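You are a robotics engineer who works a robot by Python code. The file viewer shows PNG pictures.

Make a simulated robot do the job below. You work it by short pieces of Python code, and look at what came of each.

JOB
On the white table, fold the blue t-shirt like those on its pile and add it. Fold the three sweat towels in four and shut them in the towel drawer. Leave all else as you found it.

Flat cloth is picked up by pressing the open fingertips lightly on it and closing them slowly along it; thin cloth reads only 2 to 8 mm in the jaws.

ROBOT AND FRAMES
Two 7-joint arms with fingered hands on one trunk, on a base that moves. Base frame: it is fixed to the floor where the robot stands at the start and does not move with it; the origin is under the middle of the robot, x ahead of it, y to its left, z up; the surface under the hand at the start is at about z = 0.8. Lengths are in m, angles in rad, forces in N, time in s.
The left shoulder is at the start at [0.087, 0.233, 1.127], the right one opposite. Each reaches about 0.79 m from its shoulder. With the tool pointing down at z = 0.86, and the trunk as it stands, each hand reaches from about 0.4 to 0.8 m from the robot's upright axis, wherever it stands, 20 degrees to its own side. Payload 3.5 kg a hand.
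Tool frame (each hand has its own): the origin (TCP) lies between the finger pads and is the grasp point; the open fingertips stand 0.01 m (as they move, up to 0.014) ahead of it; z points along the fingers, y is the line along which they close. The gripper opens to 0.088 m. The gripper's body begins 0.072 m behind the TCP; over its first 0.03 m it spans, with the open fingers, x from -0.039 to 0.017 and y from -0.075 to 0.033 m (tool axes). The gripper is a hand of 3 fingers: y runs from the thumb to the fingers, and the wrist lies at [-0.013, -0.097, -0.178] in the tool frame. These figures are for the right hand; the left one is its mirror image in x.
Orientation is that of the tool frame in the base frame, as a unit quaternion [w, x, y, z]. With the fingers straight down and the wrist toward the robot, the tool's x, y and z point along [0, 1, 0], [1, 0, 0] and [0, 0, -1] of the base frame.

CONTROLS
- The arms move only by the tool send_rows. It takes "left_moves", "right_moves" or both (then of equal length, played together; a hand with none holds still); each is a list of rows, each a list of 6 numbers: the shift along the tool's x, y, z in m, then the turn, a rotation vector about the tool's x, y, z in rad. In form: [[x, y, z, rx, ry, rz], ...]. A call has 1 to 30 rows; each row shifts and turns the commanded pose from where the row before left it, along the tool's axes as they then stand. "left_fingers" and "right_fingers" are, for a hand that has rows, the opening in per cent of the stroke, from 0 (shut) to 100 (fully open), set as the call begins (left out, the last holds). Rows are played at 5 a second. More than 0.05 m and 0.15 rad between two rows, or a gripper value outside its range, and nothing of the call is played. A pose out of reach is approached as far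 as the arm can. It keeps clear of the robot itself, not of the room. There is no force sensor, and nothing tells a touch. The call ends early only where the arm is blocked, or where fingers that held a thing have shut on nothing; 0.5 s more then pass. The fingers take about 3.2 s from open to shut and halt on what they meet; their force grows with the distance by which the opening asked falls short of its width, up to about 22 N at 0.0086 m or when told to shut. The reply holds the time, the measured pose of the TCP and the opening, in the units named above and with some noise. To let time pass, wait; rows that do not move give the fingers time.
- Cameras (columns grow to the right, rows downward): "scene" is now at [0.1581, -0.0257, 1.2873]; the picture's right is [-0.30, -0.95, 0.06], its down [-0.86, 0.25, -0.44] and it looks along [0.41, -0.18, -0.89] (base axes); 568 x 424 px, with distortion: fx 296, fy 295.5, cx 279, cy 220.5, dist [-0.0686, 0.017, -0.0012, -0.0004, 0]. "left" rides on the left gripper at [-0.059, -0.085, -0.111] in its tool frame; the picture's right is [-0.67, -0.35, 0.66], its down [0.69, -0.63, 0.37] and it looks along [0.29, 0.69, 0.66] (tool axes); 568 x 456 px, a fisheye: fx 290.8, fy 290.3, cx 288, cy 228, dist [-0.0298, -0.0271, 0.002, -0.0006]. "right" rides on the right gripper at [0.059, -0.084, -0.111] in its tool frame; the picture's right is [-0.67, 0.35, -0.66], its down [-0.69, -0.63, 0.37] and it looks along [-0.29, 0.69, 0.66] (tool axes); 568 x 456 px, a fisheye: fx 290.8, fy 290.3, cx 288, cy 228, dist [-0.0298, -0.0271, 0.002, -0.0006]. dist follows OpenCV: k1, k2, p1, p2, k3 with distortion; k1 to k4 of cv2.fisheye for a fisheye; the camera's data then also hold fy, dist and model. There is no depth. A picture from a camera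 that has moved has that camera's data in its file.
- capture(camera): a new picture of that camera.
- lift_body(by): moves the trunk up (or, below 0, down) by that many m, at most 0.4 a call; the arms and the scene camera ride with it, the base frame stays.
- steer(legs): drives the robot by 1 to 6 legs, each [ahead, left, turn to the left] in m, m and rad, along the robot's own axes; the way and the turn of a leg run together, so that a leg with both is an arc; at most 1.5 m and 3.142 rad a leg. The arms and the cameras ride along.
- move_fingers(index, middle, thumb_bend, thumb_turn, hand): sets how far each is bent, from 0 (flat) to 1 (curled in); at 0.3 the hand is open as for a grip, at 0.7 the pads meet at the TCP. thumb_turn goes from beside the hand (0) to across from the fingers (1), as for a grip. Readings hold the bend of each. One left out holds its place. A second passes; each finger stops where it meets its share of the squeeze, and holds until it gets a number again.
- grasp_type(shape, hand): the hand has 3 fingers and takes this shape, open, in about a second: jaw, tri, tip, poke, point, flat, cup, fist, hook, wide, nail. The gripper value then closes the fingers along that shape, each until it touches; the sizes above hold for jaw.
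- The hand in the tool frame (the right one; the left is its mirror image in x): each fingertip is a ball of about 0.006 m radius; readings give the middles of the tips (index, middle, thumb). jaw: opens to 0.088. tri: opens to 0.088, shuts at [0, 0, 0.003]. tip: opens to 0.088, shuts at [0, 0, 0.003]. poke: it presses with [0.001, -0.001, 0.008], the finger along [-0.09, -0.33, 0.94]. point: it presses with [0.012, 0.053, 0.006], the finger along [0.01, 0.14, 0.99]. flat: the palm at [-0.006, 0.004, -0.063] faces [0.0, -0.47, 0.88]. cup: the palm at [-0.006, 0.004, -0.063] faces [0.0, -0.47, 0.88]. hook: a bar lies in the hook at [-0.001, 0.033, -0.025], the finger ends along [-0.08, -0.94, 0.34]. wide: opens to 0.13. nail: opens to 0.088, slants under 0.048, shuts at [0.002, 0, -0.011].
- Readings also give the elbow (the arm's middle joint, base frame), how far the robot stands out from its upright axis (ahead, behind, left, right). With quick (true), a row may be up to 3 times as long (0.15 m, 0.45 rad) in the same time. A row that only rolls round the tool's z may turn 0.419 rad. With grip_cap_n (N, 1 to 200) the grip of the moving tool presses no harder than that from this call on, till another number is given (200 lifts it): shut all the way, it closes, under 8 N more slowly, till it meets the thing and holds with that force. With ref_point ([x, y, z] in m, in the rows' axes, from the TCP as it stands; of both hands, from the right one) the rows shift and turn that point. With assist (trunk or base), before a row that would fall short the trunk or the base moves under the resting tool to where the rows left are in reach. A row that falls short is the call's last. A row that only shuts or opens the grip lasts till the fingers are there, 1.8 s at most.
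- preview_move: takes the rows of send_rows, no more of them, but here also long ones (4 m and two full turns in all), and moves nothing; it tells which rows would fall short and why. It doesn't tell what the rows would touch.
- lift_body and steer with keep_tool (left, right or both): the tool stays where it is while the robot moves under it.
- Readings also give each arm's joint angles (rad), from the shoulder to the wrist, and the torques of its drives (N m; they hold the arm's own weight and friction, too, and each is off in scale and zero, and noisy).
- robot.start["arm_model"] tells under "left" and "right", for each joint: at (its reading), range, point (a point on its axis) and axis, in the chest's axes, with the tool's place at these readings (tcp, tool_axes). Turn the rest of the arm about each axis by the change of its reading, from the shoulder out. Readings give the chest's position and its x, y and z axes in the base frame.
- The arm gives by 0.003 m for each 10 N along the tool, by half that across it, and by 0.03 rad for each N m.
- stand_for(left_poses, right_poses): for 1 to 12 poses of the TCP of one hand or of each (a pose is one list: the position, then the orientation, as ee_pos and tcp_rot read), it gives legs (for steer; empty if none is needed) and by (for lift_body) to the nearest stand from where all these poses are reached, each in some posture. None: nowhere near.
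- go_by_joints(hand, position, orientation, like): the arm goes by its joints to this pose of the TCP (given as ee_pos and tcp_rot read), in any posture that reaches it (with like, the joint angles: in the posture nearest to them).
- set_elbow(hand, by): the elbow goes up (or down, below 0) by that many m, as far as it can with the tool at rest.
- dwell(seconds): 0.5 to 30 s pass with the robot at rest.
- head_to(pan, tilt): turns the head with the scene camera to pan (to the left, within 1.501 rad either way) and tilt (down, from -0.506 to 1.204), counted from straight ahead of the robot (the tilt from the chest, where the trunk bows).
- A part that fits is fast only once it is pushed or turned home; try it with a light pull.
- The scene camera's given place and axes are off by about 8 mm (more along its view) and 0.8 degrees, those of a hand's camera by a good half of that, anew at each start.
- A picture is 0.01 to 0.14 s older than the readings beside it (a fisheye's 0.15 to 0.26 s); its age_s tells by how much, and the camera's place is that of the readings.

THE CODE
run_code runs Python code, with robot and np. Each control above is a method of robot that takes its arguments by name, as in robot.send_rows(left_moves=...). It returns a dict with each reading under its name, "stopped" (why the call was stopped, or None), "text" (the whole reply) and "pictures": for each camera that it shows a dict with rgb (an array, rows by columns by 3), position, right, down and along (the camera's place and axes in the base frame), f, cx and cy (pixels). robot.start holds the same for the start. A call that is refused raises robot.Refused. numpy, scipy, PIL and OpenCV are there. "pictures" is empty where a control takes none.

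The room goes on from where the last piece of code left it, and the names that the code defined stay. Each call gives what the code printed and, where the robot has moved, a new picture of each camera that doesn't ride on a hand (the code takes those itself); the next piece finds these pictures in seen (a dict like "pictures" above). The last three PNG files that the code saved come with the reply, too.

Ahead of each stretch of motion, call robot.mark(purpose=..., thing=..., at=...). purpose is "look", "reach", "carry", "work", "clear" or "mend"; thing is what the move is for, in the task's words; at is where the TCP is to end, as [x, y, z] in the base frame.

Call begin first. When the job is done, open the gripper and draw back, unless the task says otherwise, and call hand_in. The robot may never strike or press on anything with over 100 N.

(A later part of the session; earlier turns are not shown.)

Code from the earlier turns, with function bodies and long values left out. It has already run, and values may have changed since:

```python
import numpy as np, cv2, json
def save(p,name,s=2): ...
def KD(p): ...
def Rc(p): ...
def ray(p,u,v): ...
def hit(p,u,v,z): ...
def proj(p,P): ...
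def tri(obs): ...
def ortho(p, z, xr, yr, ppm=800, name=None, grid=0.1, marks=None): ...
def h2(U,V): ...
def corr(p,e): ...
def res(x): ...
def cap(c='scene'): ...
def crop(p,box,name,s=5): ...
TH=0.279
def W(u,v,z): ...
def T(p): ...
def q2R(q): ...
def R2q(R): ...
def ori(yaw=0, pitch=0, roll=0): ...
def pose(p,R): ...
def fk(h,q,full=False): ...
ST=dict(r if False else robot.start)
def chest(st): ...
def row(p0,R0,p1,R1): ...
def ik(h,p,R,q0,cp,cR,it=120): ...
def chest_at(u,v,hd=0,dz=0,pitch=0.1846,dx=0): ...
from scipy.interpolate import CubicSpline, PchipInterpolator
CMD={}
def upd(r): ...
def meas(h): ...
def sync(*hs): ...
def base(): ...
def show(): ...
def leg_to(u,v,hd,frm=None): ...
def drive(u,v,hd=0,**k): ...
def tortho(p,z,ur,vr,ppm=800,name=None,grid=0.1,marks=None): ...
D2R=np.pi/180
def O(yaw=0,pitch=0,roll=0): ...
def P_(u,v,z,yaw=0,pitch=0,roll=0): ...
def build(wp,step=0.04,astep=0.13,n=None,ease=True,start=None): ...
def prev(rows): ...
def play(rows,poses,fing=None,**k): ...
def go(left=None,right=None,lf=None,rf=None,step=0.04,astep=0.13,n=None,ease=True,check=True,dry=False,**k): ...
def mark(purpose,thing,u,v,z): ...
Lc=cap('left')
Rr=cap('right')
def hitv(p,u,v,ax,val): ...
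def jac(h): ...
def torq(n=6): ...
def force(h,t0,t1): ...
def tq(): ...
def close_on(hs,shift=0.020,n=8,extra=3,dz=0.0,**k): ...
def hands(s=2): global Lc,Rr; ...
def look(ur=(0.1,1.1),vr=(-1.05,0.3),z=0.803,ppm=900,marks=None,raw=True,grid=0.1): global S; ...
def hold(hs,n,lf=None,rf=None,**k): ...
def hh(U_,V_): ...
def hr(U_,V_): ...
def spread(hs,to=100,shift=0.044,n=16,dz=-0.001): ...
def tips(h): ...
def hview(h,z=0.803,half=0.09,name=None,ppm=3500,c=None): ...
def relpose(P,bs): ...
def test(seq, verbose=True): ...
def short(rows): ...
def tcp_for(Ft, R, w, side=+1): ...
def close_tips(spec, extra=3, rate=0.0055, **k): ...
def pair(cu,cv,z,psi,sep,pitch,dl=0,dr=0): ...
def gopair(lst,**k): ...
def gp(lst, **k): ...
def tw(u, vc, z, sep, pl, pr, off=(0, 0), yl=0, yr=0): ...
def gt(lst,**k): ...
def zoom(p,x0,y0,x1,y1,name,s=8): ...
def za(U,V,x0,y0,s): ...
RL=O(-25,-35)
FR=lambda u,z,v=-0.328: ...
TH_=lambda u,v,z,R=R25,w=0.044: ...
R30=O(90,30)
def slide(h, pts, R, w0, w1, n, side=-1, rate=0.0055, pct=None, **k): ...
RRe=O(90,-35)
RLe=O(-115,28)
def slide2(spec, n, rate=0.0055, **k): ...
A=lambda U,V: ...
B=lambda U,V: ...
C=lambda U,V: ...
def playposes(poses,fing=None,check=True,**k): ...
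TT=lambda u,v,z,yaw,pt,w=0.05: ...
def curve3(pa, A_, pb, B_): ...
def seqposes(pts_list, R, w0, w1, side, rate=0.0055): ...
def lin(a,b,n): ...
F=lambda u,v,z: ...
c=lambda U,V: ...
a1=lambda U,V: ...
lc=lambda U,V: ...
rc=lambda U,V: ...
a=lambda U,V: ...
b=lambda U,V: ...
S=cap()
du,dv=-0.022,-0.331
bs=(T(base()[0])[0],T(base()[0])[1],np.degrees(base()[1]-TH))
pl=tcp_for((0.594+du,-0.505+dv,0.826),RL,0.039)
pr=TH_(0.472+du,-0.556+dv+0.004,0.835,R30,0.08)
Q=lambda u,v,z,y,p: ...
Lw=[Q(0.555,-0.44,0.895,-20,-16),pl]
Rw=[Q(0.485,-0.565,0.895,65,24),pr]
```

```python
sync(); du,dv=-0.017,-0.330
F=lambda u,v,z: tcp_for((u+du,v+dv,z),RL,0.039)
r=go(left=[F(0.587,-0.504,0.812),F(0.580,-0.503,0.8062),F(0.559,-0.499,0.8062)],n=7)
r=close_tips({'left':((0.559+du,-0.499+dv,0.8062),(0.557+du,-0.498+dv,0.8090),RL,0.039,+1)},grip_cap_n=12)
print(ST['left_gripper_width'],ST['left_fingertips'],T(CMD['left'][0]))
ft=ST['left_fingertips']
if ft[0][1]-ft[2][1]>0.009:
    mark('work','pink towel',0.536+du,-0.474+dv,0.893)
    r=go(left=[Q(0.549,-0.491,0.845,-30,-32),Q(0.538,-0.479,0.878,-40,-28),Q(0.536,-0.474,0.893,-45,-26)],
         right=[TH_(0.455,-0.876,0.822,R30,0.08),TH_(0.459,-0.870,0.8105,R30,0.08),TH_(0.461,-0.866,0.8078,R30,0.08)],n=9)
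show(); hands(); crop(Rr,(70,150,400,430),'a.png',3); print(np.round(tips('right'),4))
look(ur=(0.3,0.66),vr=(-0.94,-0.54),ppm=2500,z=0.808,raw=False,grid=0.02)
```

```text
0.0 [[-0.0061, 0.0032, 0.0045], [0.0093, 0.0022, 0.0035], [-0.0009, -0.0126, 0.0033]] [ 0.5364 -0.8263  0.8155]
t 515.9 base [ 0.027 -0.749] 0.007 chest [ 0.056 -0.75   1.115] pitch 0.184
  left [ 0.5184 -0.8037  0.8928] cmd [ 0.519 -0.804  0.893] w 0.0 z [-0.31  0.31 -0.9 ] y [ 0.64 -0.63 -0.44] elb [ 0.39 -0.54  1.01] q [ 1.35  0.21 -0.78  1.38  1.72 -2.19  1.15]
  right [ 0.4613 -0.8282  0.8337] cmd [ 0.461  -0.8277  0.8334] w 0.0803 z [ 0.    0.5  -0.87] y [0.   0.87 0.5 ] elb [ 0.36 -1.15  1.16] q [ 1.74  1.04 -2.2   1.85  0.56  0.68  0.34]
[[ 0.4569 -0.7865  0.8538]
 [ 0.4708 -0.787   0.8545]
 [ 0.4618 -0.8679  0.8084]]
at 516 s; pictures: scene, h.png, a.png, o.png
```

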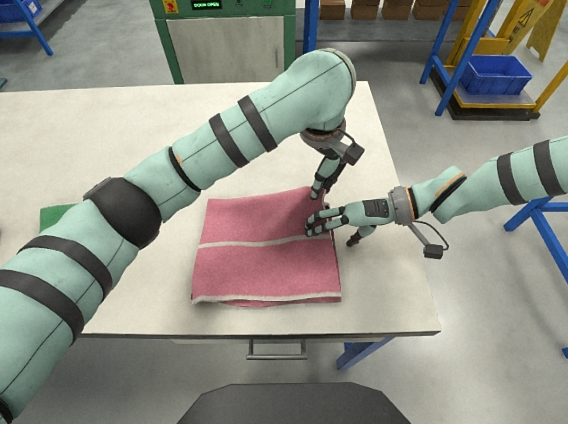

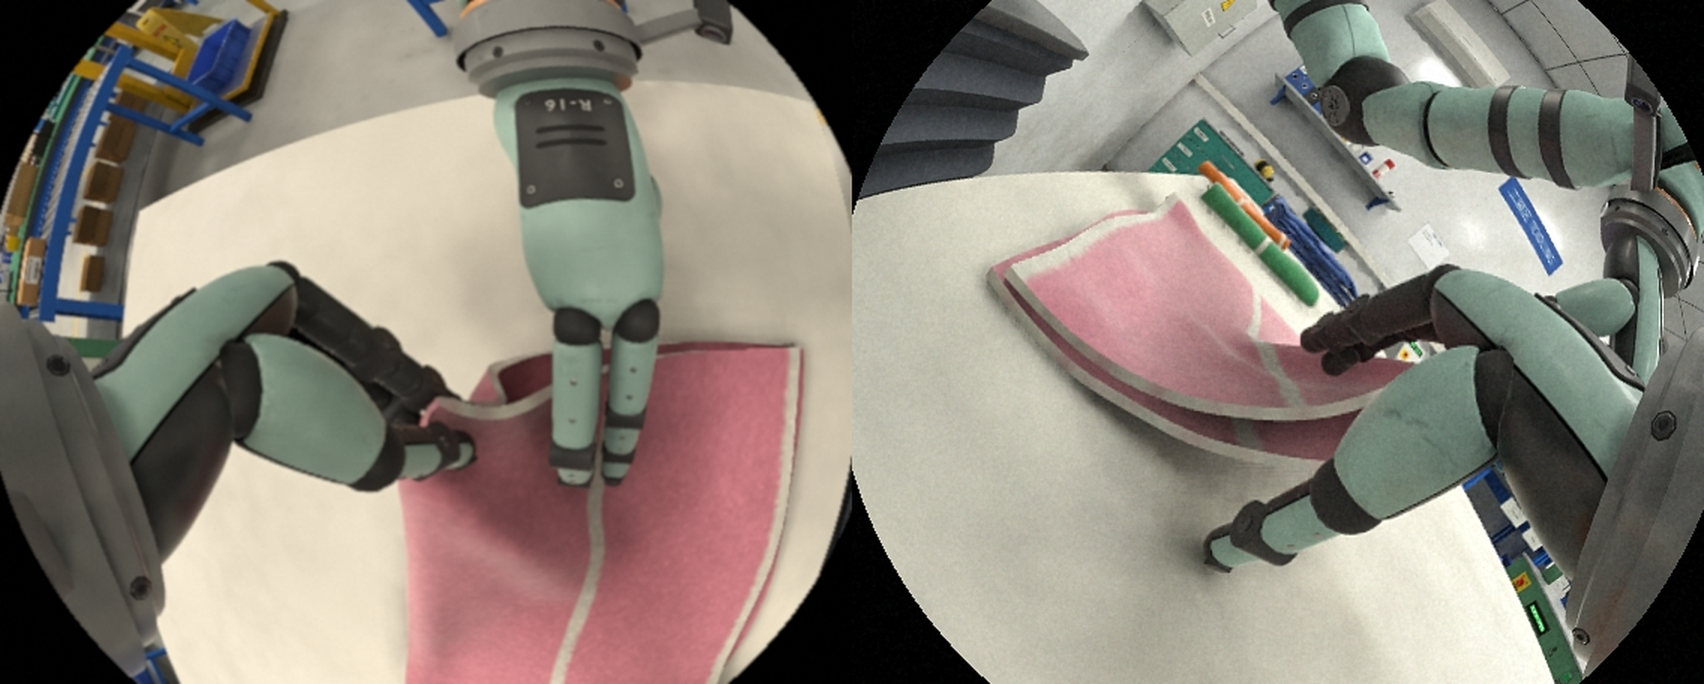

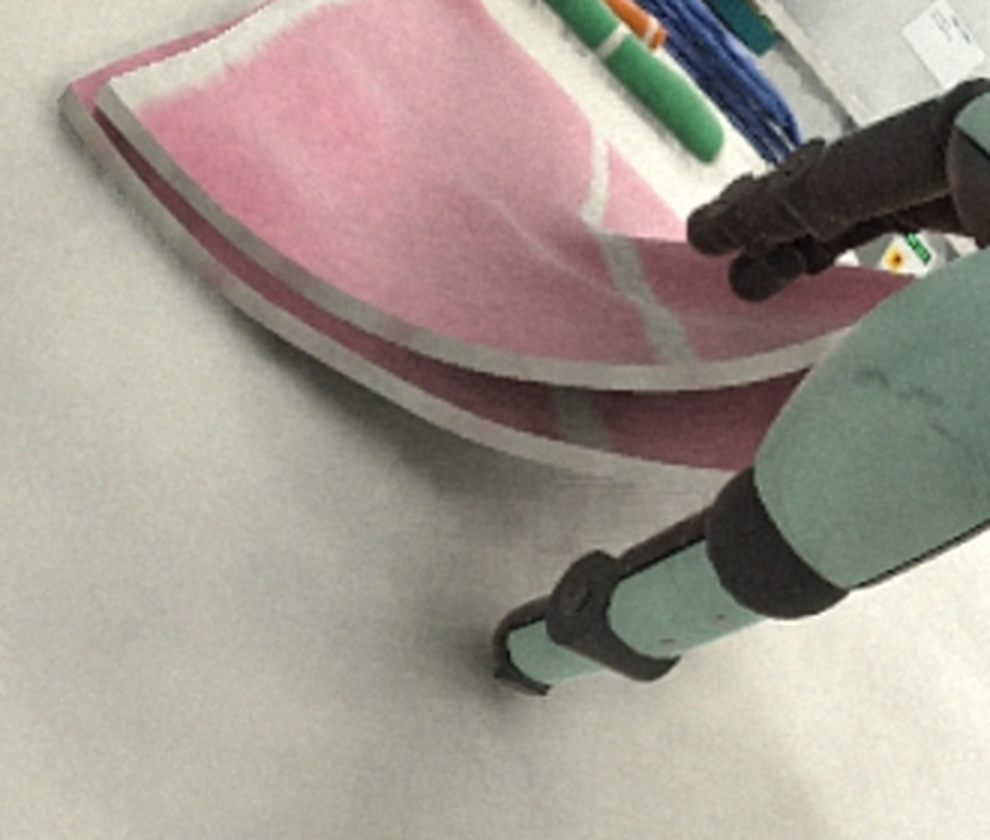

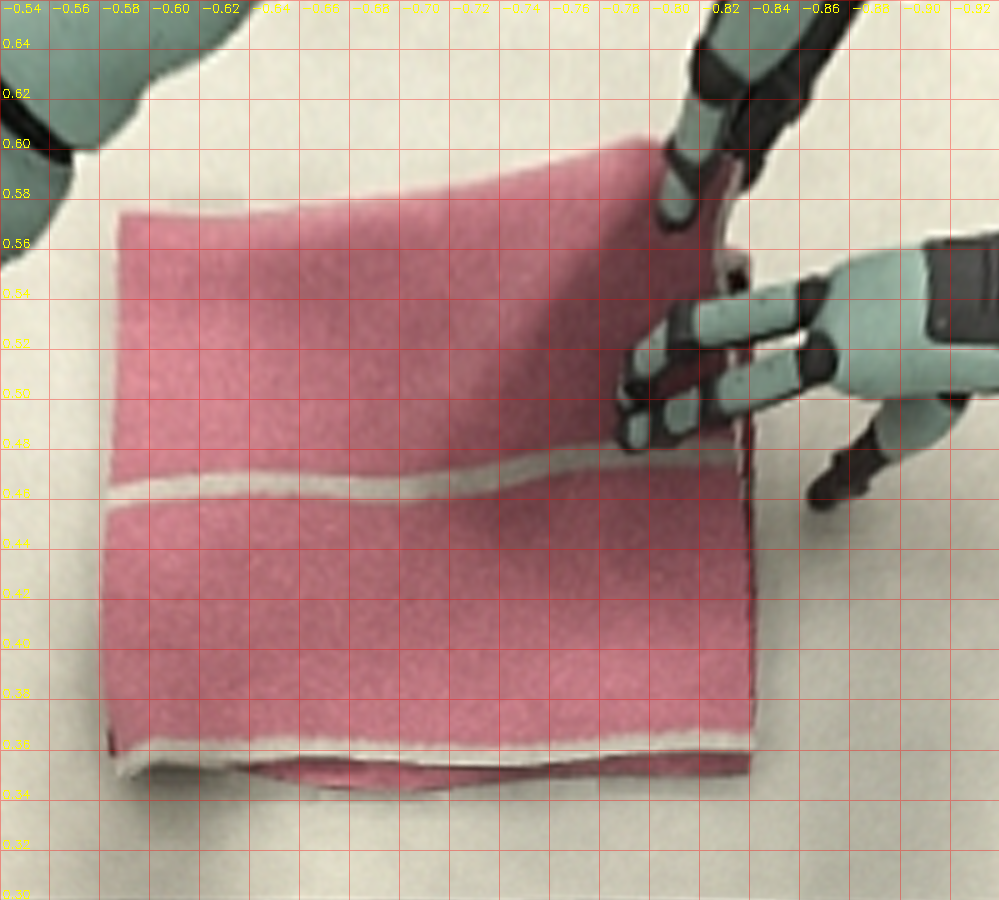

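```python
R6=Rr;L6=Lc
a=lambda U,V:(R6,*za(U,V,70,150,3))
for U,V in [(62,110),(230,300),(350,380),(450,432),(550,466),(650,485),(730,492)]: print('low',np.round(hitv(*a(U,V),1,-0.834),4),np.round(hitv(*a(U,V),1,-0.840),4))
for U,V in [(100,85),(300,275),(450,345),(560,365),(680,368),(780,350),(850,328)]: print('top',np.round(hitv(*a(U,V),1,-0.834),4))
crop(L6,(260,200,420,340),'a.png',6)
X,e=tri([(L6,*hh(497,365)),(S,*za(0,0,0,0,1))]) if False else (None,None)
```

```text
low [ 0.352  -0.834   0.7957] [ 0.3543 -0.84    0.8001]
low [ 0.398  -0.834   0.7943] [ 0.3981 -0.84    0.7987]
low [ 0.4225 -0.834   0.7994] [ 0.4214 -0.84    0.8036]
low [ 0.4412 -0.834   0.805 ] [ 0.4392 -0.84    0.8089]
low [ 0.4577 -0.834   0.8131] [ 0.4549 -0.84    0.8166]
low [ 0.4725 -0.834   0.8231] [ 0.469  -0.84    0.8262]
low [ 0.4836 -0.834   0.8324] [ 0.4795 -0.84    0.835 ]
top [ 0.3558 -0.834   0.8054]
top [ 0.4041 -0.834   0.8081]
top [ 0.4297 -0.834   0.818 ]
top [ 0.4443 -0.834   0.8289]
top [ 0.4579 -0.834   0.8429]
top [ 0.4666 -0.834   0.857 ]
top [ 0.4714 -0.834   0.868 ]
at 516 s; pictures: a.png
```

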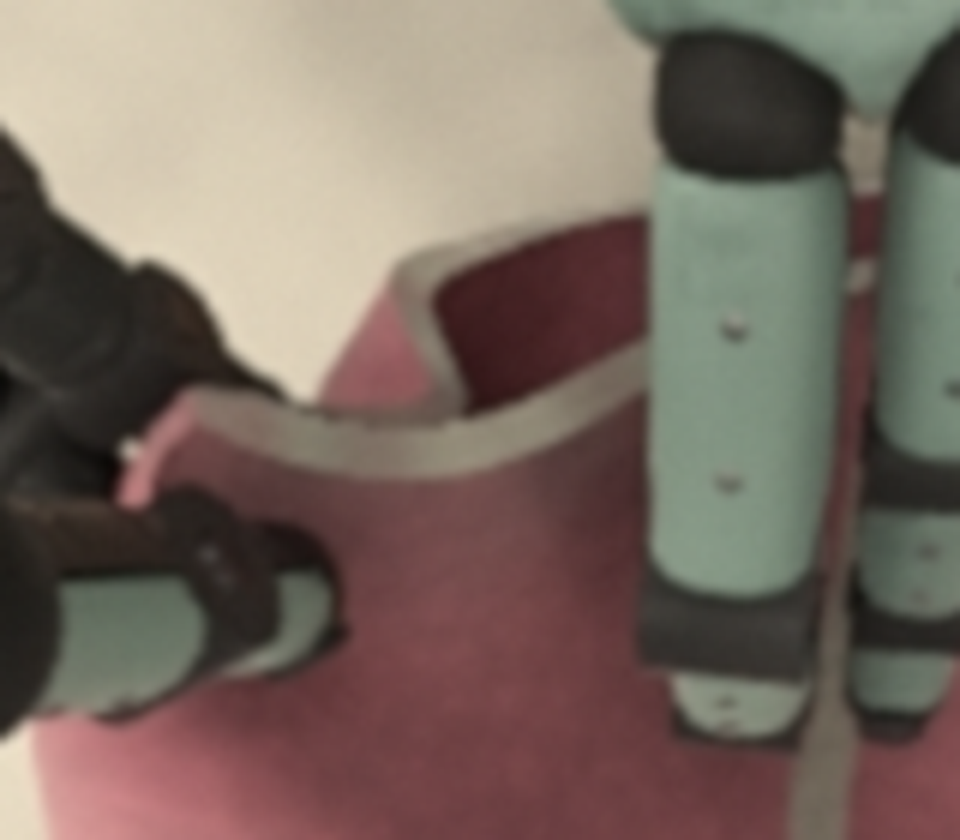

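```python
path=[((0.466,-0.860,0.8078),94,0.080),((0.468,-0.850,0.8076),97,0.0775),((0.468,-0.840,0.8076),98,0.074),((0.467,-0.831,0.8076),98,0.070),((0.464,-0.824,0.8078),97,0.066),((0.460,-0.820,0.808),96,0.062)]
w=0.080; PR=[]
for i,(p,y,_) in enumerate(path):
    w=max(0.056,w-0.0055); PR.append(tcp_for(p,O(y,30),w,-1))
mark('reach','pink towel',0.392,-0.81,0.815)
r=playposes({'right':PR},{'right':0.056/0.088*100})
print(ST['right_gripper_width'],np.round(tips('right'),4))
hands(); crop(Rr,(70,150,400,430),'a.png',3)
```

```text
0.0572 [[ 0.449  -0.7624  0.8404]
 [ 0.4635 -0.7611  0.842 ]
 [ 0.4609 -0.821   0.8077]]
at 518 s; pictures: scene, h.png, a.png
```

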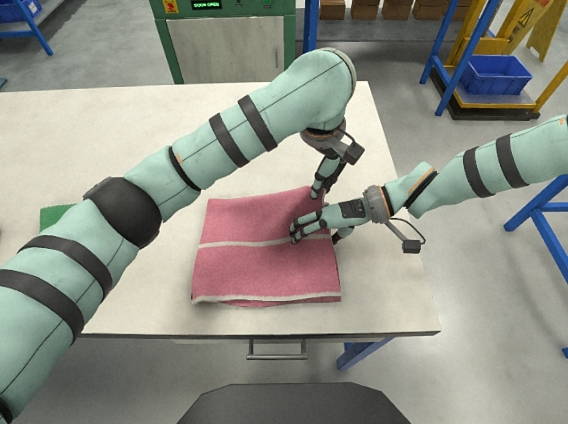

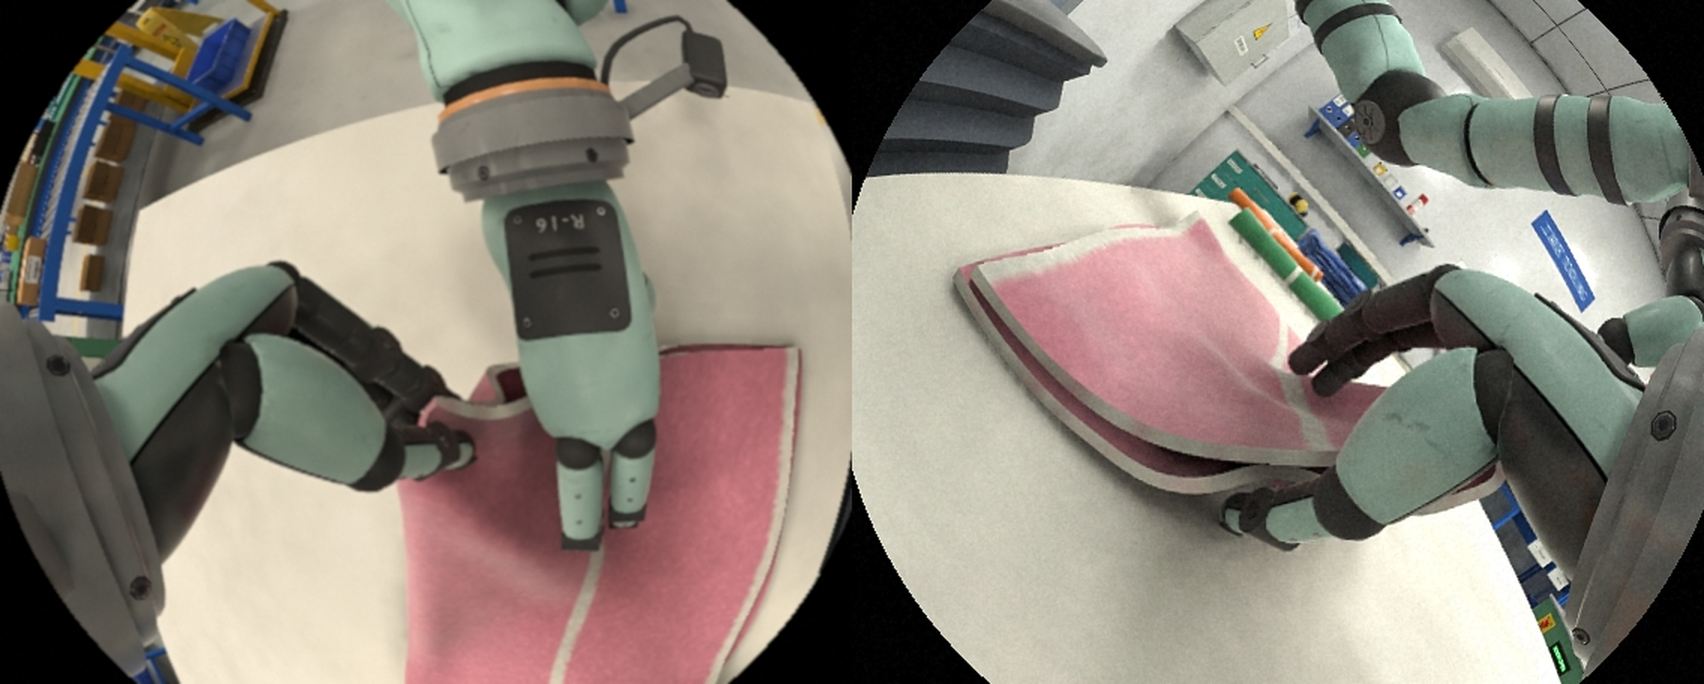

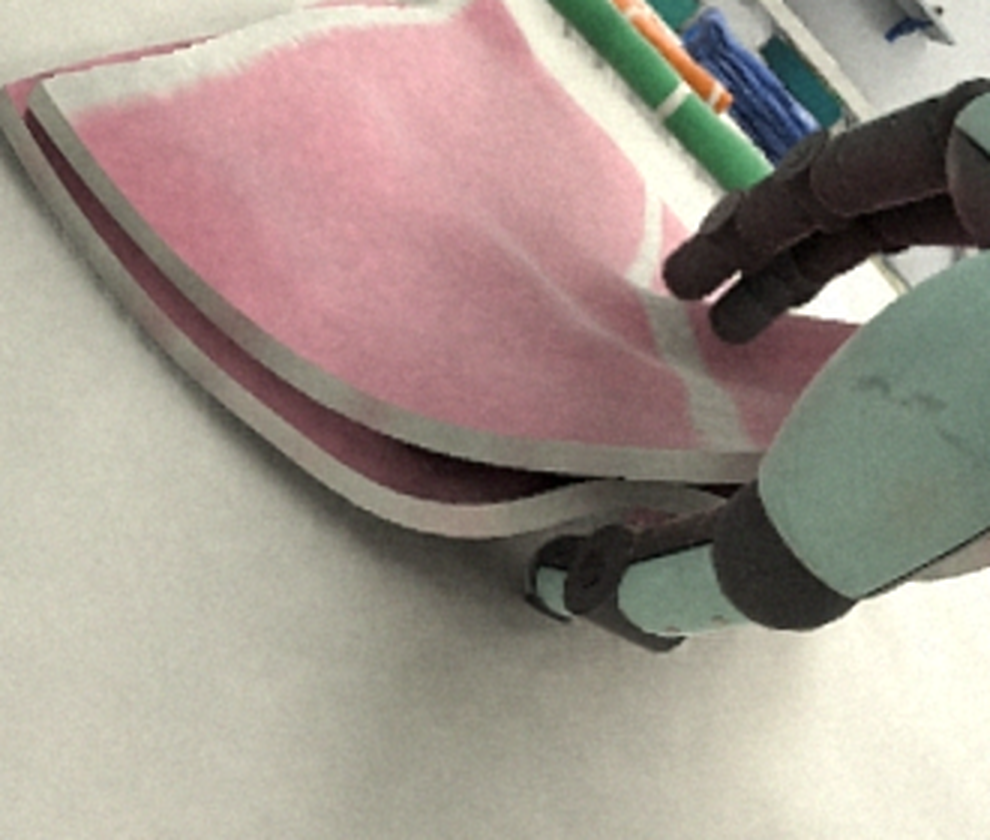

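```python
n=12; pts=np.array([(0.460,-0.820,0.808),(0.452,-0.818,0.811),(0.425,-0.820,0.8095),(0.392,-0.823,0.8085)])
d=np.r_[0,np.cumsum(np.linalg.norm(np.diff(pts,axis=0),axis=1))]; d/=d[-1]; fp=PchipInterpolator(d,pts)
tt=(np.arange(1,n+1)/n)**1.25
PR=[tcp_for(fp(t),O(96-6*t,30),max(0.028,0.056-0.0055*(i+1)),-1) for i,t in enumerate(tt)]
r=playposes({'right':PR},{'right':0.028/0.088*100})
print(ST['right_gripper_width'],np.round(tips('right'),4))
hands(); crop(Rr,(70,150,400,430),'a.png',3); look(ur=(0.3,0.66),vr=(-0.94,-0.54),ppm=2500,z=0.808,raw=False,grid=0.02)
```

```text
0.0278 [[ 0.3873 -0.7885  0.8283]
 [ 0.4012 -0.7887  0.8265]
 [ 0.392  -0.8253  0.8086]]
at 520 s; pictures: scene, h.png, a.png, o.png
```

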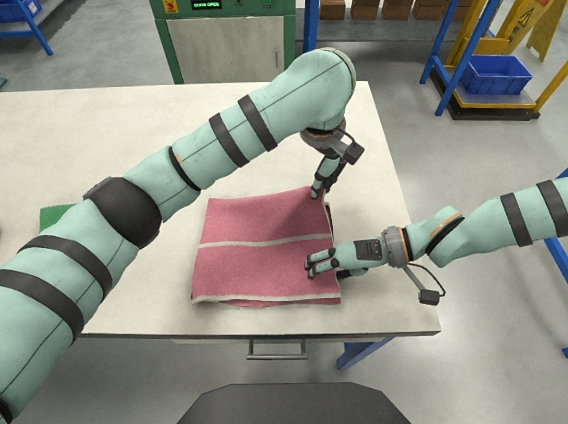

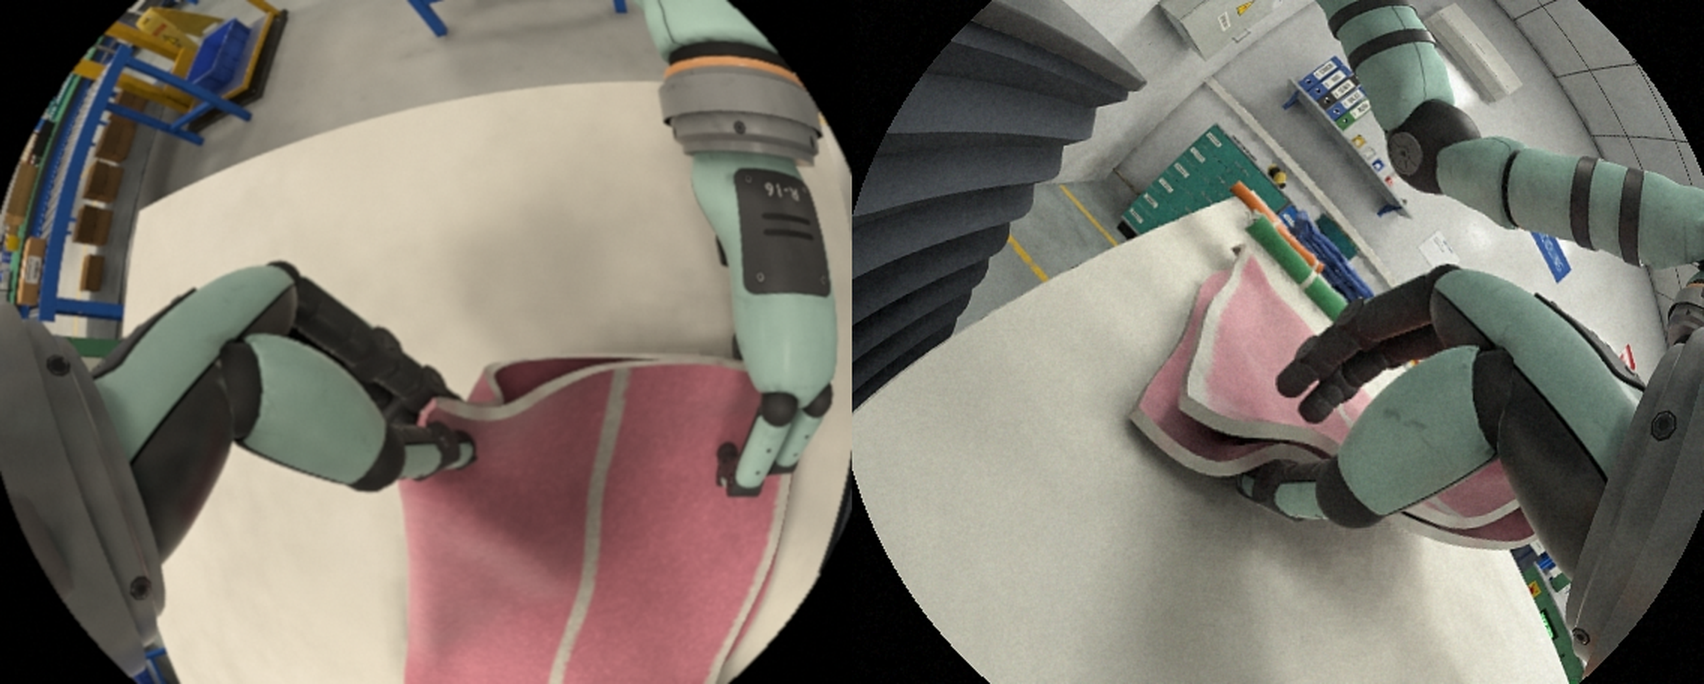

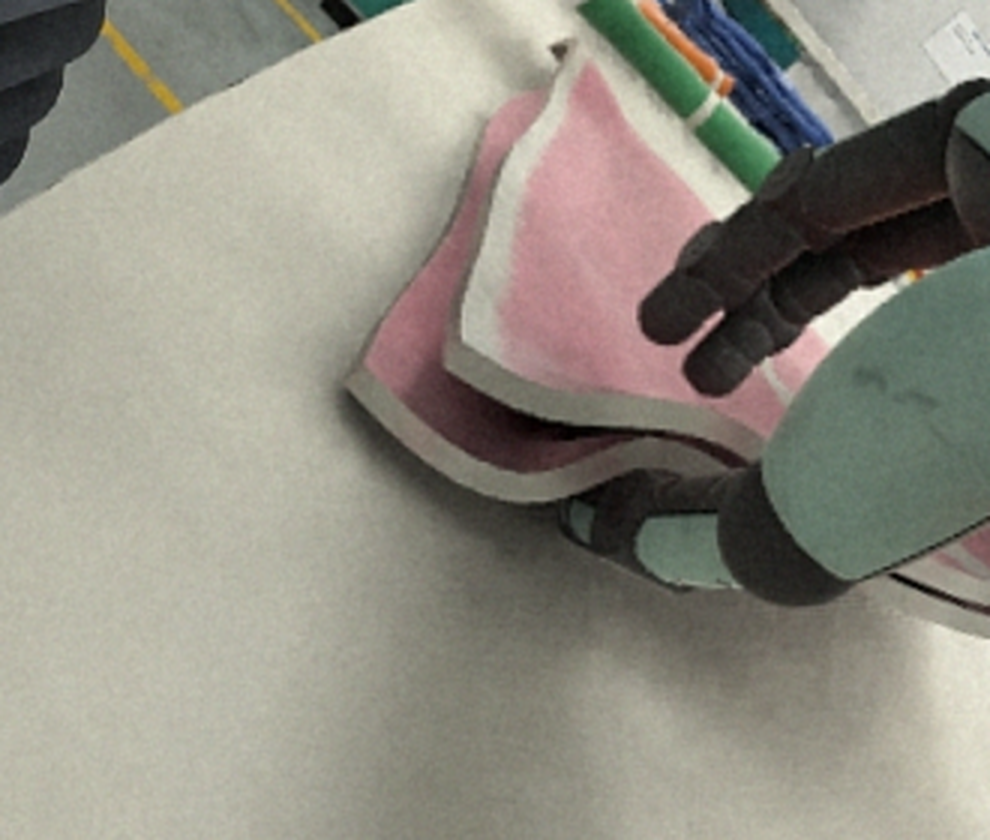

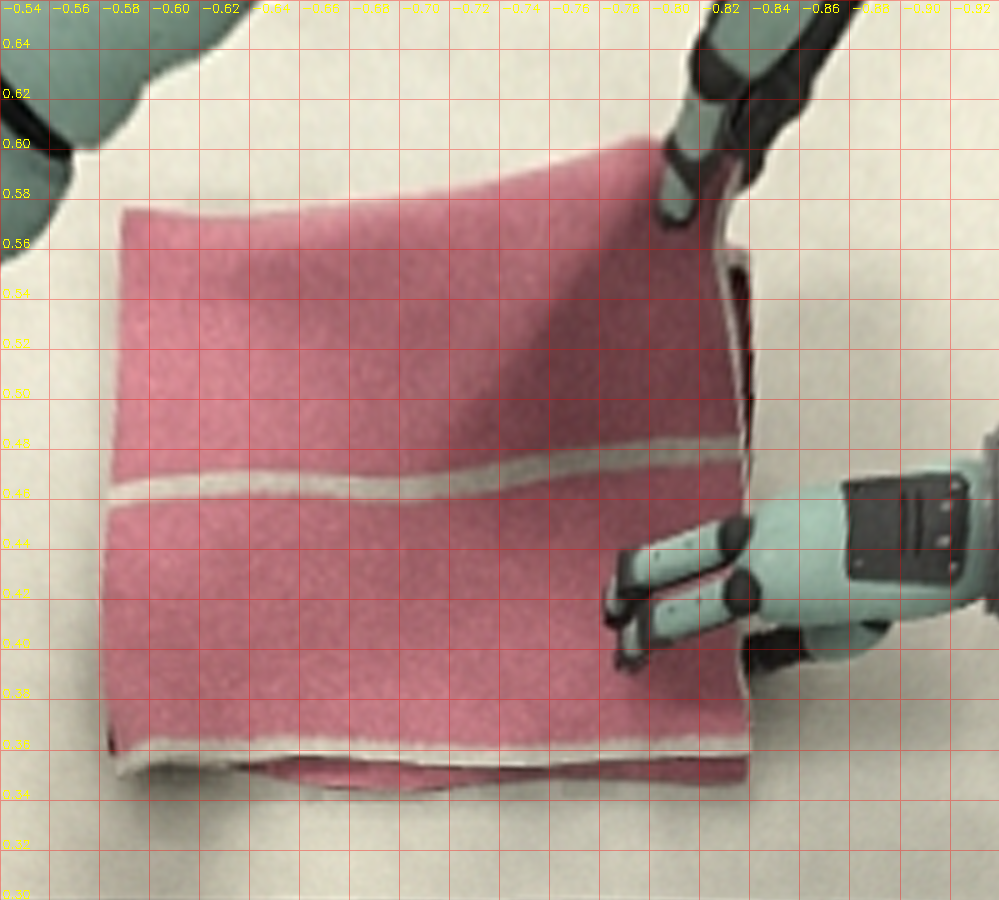

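```python
r=hold(['right'],6,rf=0,grip_cap_n=12)
print(ST['right_gripper_width'],ST['right_fingertips'])
mark('work','pink towel',0.396,-0.617,0.838)
Lw=[P_(0.529,-0.783,0.897,-58,-20),P_(0.538,-0.727,0.906,-85,-3),P_(0.544,-0.660,0.888,-105,18),P_(0.546,-0.616,0.840,-115,28)]
Rw=[P_(0.393,-0.795,0.868,90,15),P_(0.394,-0.735,0.905,90,-5),P_(0.395,-0.665,0.888,90,-25),P_(0.396,-0.619,0.838,90,-35)]
if go(left=Lw,right=Rw,step=0.018,dry=True) and ST['right_fingertips'][0][1]-ST['right_fingertips'][2][1]>0.009:
    r=go(left=Lw,right=Rw,step=0.018)
show(); hands(); look(ur=(0.30,0.62),vr=(-0.85,-0.48),ppm=3000,z=0.812,raw=False,grid=0.02)
```

```text
0.0 [[0.001, 0.003, 0.0029], [-0.0115, 0.0025, 0.0053], [-0.0021, -0.0121, 0.0038]]
17 every row is in reach
t 529.5 base [ 0.027 -0.749] 0.007 chest [ 0.056 -0.747  1.115] pitch 0.184
  left [ 0.5452 -0.6138  0.8406] cmd [ 0.546 -0.616  0.84 ] w 0.0 z [-0.2  -0.43 -0.88] y [-0.37 -0.8   0.47] elb [ 0.34 -0.43  0.94] q [ 0.96  0.45 -0.2   1.01  2.58 -2.35 -0.67]
  right [ 0.3969 -0.6165  0.8377] cmd [ 0.396 -0.619  0.838] w 0.0 z [ 0.01 -0.58 -0.82] y [ 0.01  0.82 -0.58] elb [ 0.4  -0.87  1.12] q [ 1.83  0.08 -1.57  1.37 -1.94  1.48  2.8 ]
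at 530 s; pictures: scene, h.png, o.png
```

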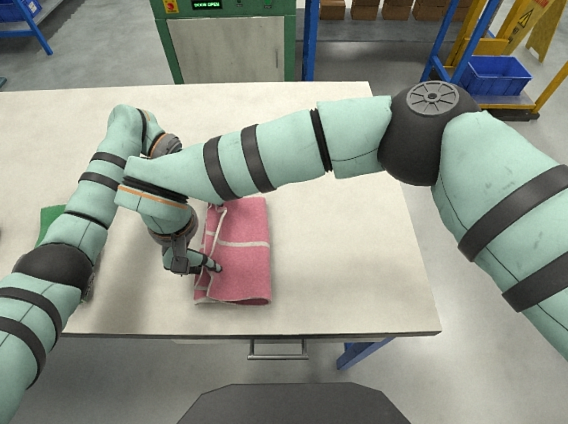

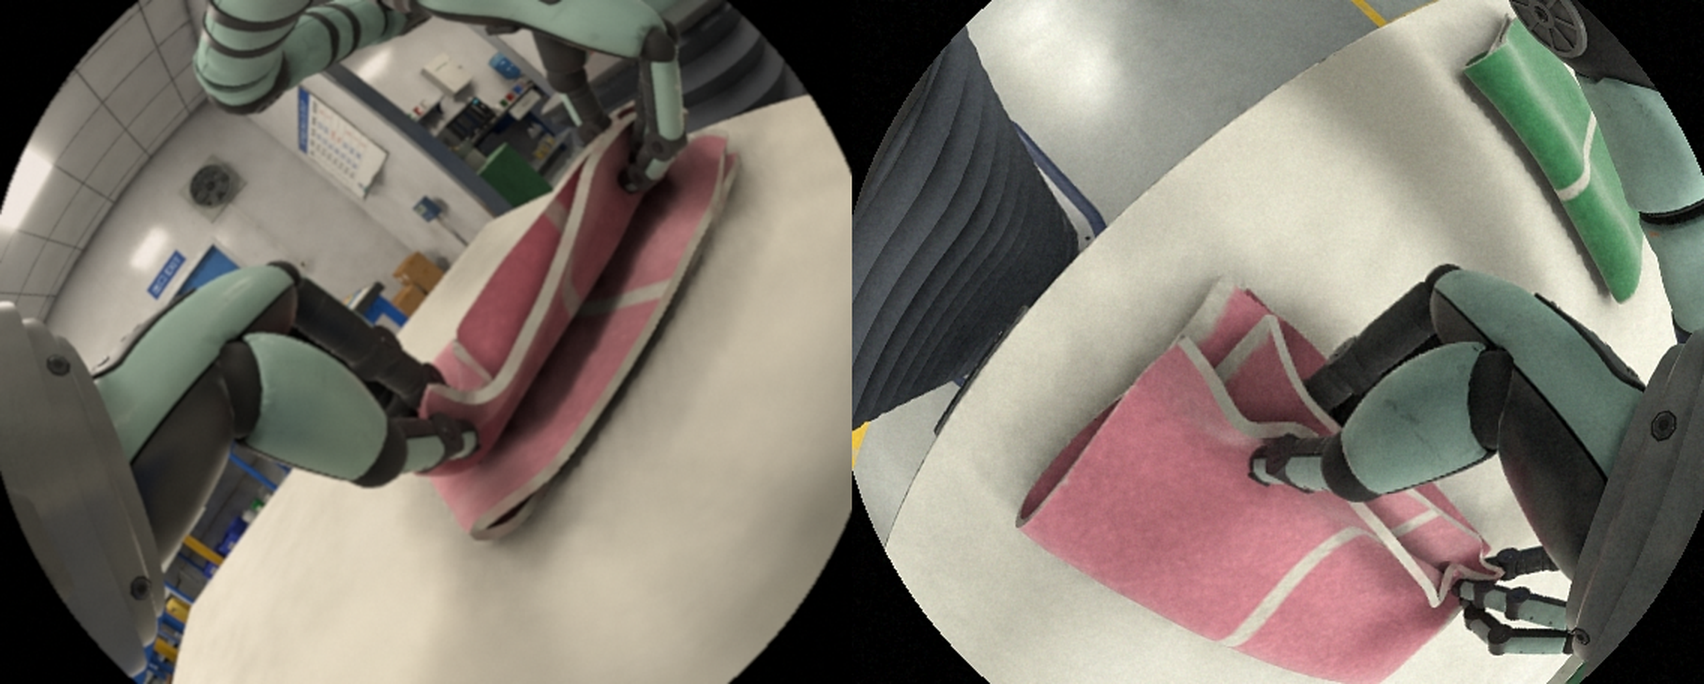

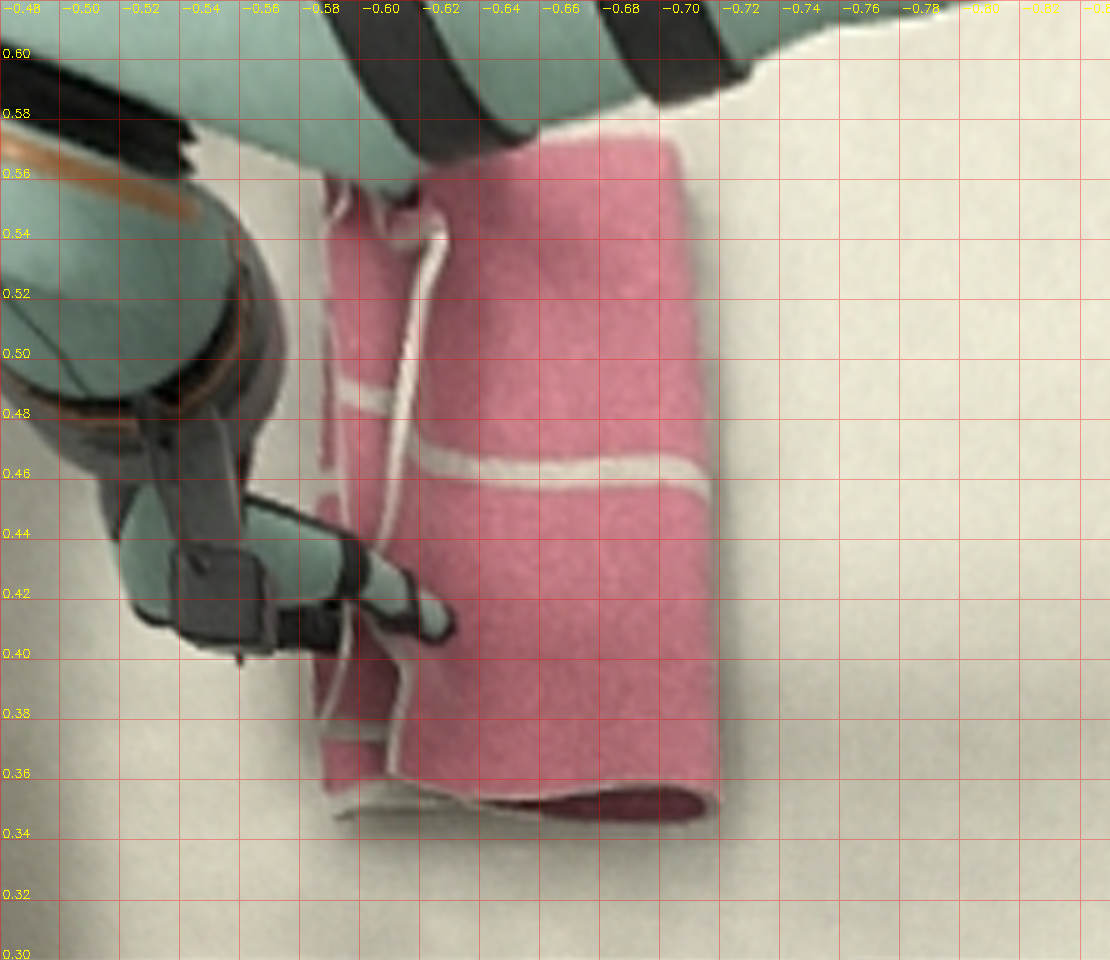

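```python
tl=tips('left')[2]; tr=np.mean(tips('right')[:2],axis=0); print(tl,tr)
pl=lin((0.5455,-0.609,0.8326),(0.5455,-0.611,0.831),6)+lin((0.5455,-0.611,0.831),(0.556,-0.562,0.831),7)
pr=lin((0.398,-0.6148,0.8326),(0.398,-0.618,0.830),6)+lin((0.398,-0.618,0.830),(0.398,-0.568,0.829),7)
PL=seqposes(pl,RLe,0.002,0.040,-1); PR=seqposes(pr,RRe,0.004,0.040,+1)
mark('clear','pink towel',0.398,-0.588,0.846)
r=playposes({'left':PL,'right':PR},{'left':45,'right':45})
show(); hands(); look(ur=(0.30,0.62),vr=(-0.85,-0.48),ppm=3000,z=0.82,raw=False,grid=0.02)
```

```text
[ 0.5431 -0.6057  0.8334] [ 0.4013 -0.6169  0.8327]
t 533.3 base [ 0.027 -0.749] 0.007 chest [ 0.056 -0.747  1.115] pitch 0.184
  left [ 0.5468 -0.5814  0.8462] cmd [ 0.5469 -0.5815  0.8459] w 0.0403 z [-0.2  -0.43 -0.88] y [-0.37 -0.8   0.47] elb [ 0.34 -0.41  0.95] q [ 0.96  0.52 -0.23  0.98  2.68 -2.4  -0.66]
  right [ 0.3991 -0.5874  0.8453] cmd [ 0.398  -0.5876  0.8464] w 0.0392 z [ 0.   -0.57 -0.82] y [ 0.01  0.82 -0.57] elb [ 0.38 -0.84  1.12] q [ 1.86 -0.01 -1.55  1.23 -1.91  1.5   2.74]
at 533 s; pictures: scene, h.png, o.png
```

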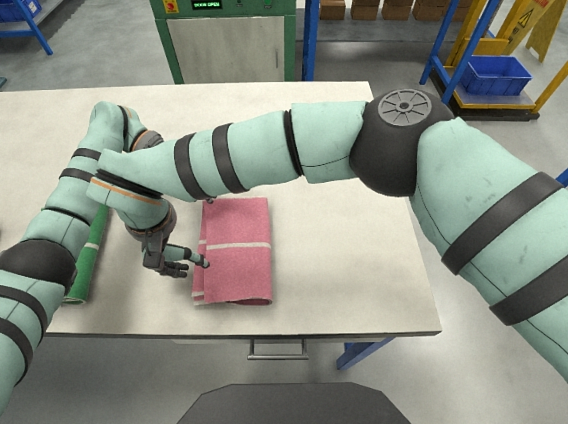

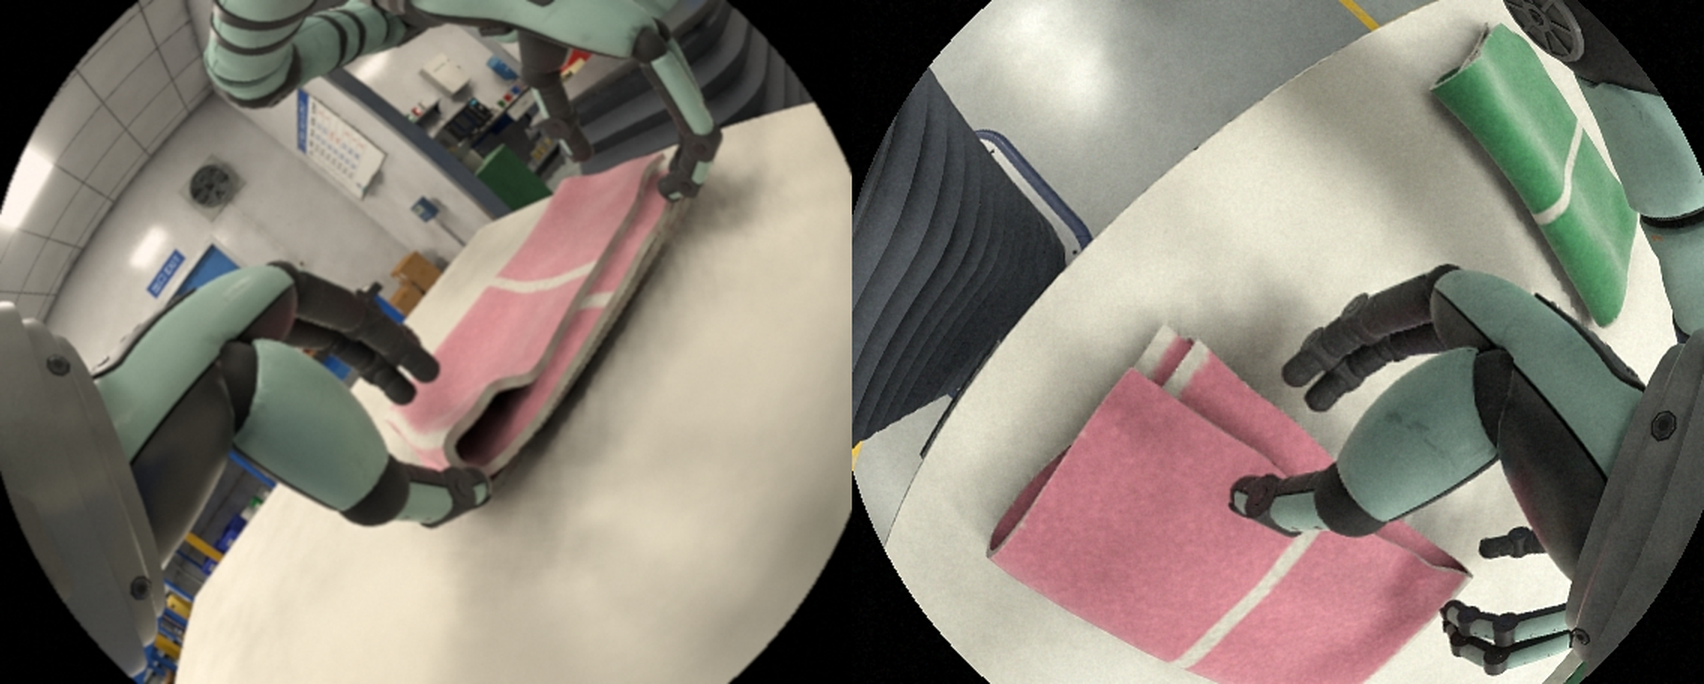

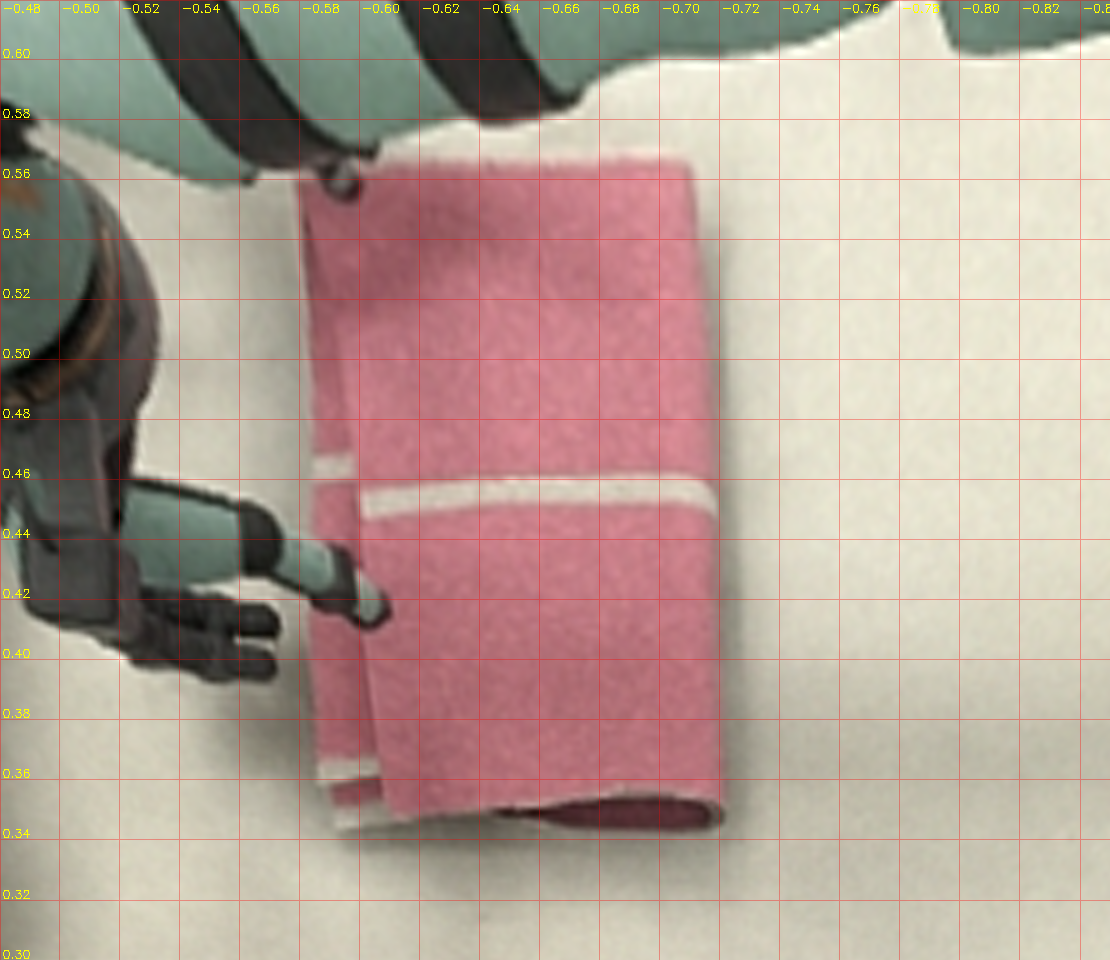

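```python
seeds=[np.array([1.38,1.01,-0.73,2.26,1.92,-2.3,2.19]),np.array([0.4,0.54,-0.65,2.1,0.07,-1.09,1.12]),np.array([1.74,1.04,-2.2,1.85,0.56,0.68,0.34]),np.array([0.23,0.27,-0.85,1.41,-1.79,-1.48,2.71])]
def reach(P,bs,dz=0,h='right'):
    cp,cR=chest_at(bs[0],bs[1],bs[2]*D2R,dz); best=None
    for s_ in seeds:
        q,e,el=ik(h,P[0],P[1],s_,cp,cR)
        if best is None or e<best[1]-1e-3: best=(q,e,T(el))
        if e<1e-3: break
    return best
PS=dict(H0=P_(0.283,-0.729,0.697,0,70),H1=P_(0.02,-0.729,0.697,0,60),Gp=P_(0.45,-0.695,0.815,85,35),Gg=P_(0.45,-0.368,0.815,90,35),Go=P_(0.40,-0.133,0.815,90,35),
        S1=P_(0.165,-0.655,0.72,90,30),S3=P_(0.165,-0.915,0.74,90,15))
for bs in [(-0.2,-0.35,0),(-0.2,-0.45,0),(-0.15,-0.33,0),(-0.12,-0.30,0),(-0.18,-0.42,-15),(-0.2,-0.5,15),(-0.2,-0.45,15),(-0.1,-0.28,-15)]:
    out=[]
    for k,P in PS.items():
        q,e,el=reach(P,bs); out.append(f"{k}:{e*1000:.0f}/{q[3]:.2f}")
    print(bs,' '.join(out))
```

```text
(-0.2, -0.35, 0) H0:0/1.23 H1:0/1.68 Gp:65/0.36 Gg:22/0.19 Go:39/0.35 S1:0/1.44 S3:4/0.19
(-0.2, -0.45, 0) H0:0/1.37 H1:0/1.79 Gp:33/0.06 Gg:36/0.36 Go:82/0.43 S1:0/1.66 S3:0/1.15
(-0.15, -0.33, 0) H0:0/1.31 H1:0/1.58 Gp:36/0.19 Gg:0/0.73 Go:0/0.55 S1:0/1.54 S3:0/0.37
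(-0.12, -0.3, 0) H0:0/1.29 H1:0/1.48 Gp:30/0.19 Gg:0/1.01 Go:0/0.99 S1:0/1.52 S3:9/0.19
(-0.18, -0.42, -15) H0:0/1.21 H1:0/1.78 Gp:70/0.43 Gg:68/0.37 Go:105/0.33 S1:0/1.47 S3:0/0.84
(-0.2, -0.5, 15) H0:0/1.51 H1:0/1.74 Gp:0/0.70 Gg:0/0.52 Go:56/0.06 S1:0/1.86 S3:0/1.45
(-0.2, -0.45, 15) H0:0/1.48 H1:0/1.72 Gp:0/0.39 Gg:0/0.70 Go:25/0.19 S1:0/1.78 S3:0/1.23
(-0.1, -0.28, -15) H0:0/1.17 H1:0/1.50 Gp:63/0.38 Gg:0/0.52 Go:0/0.59 S1:0/1.37 S3:29/0.19
at 533 s; pictures: none, as the robot has not moved
```

```python
PS=dict(H0=P_(0.283,-0.729,0.697,0,70),H1=P_(0.0,-0.729,0.697,0,60),Gp=P_(0.45,-0.695,0.815,85,35),Gp2=P_(0.445,-0.695,0.815,78,35,10),Gg=P_(0.45,-0.368,0.815,90,35),Go=P_(0.40,-0.133,0.815,90,35),
        S1=P_(0.165,-0.655,0.72,90,30),S2=P_(0.165,-0.785,0.72,90,30),S3=P_(0.165,-0.915,0.74,90,15))
for bs in [(-0.14,-0.31,10),(-0.14,-0.31,20),(-0.14,-0.33,15),(-0.17,-0.36,20),(-0.17,-0.36,30),(-0.2,-0.42,25),(-0.2,-0.42,35),(-0.1,-0.28,10),(-0.1,-0.28,20)]:
    out=[]
    for k,P in PS.items():
        q,e,el=reach(P,bs); out.append(f"{k}:{e*1000:.0f}/{q[3]:.2f}")
    print(bs,' '.join(out))
save(Rr,'r.png')
```

```text
(-0.14, -0.31, 10) H0:0/1.31 H1:0/1.41 Gp:20/0.19 Gp2:25/0.18 Gg:0/1.14 Go:0/1.15 S1:0/1.55 S2:0/0.95 S3:8/0.19
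(-0.14, -0.31, 20) H0:0/1.31 H1:0/1.27 Gp:10/0.19 Gp2:14/0.19 Gg:0/1.35 Go:0/1.40 S1:0/1.56 S2:0/0.90 S3:15/0.19
(-0.14, -0.33, 15) H0:0/1.37 H1:0/1.40 Gp:4/0.19 Gp2:9/0.19 Gg:0/1.26 Go:0/1.23 S1:0/1.63 S2:0/1.06 S3:0/0.45
(-0.17, -0.36, 20) H0:0/1.40 H1:0/1.46 Gp:4/0.19 Gp2:9/0.19 Gg:0/1.19 Go:0/1.10 S1:0/1.66 S2:0/1.13 S3:0/0.67
(-0.17, -0.36, 30) H0:0/1.37 H1:0/1.32 Gp:0/0.36 Gp2:3/0.19 Gg:0/1.36 Go:0/1.36 S1:0/1.64 S2:0/1.05 S3:0/0.39
(-0.2, -0.42, 25) H0:0/1.47 H1:0/1.57 Gp:0/0.50 Gp2:0/0.36 Gg:0/1.08 Go:0/0.81 S1:0/1.75 S2:0/1.33 S3:0/1.02
(-0.2, -0.42, 35) H0:0/1.45 H1:0/1.45 Gp:0/0.62 Gp2:0/0.54 Gg:0/1.27 Go:0/1.15 S1:0/1.74 S2:0/1.25 S3:0/0.90
(-0.1, -0.28, 10) H0:0/1.28 H1:0/1.23 Gp:11/0.19 Gp2:15/0.19 Gg:0/1.36 Go:0/1.43 S1:0/1.53 S2:0/0.85 S3:20/0.19
(-0.1, -0.28, 20) H0:0/1.24 H1:0/1.04 Gp:3/0.15 Gp2:7/0.19 Gg:0/1.53 Go:0/1.64 S1:0/1.51 S2:0/0.76 S3:29/0.19
at 533 s; pictures: r.png
```

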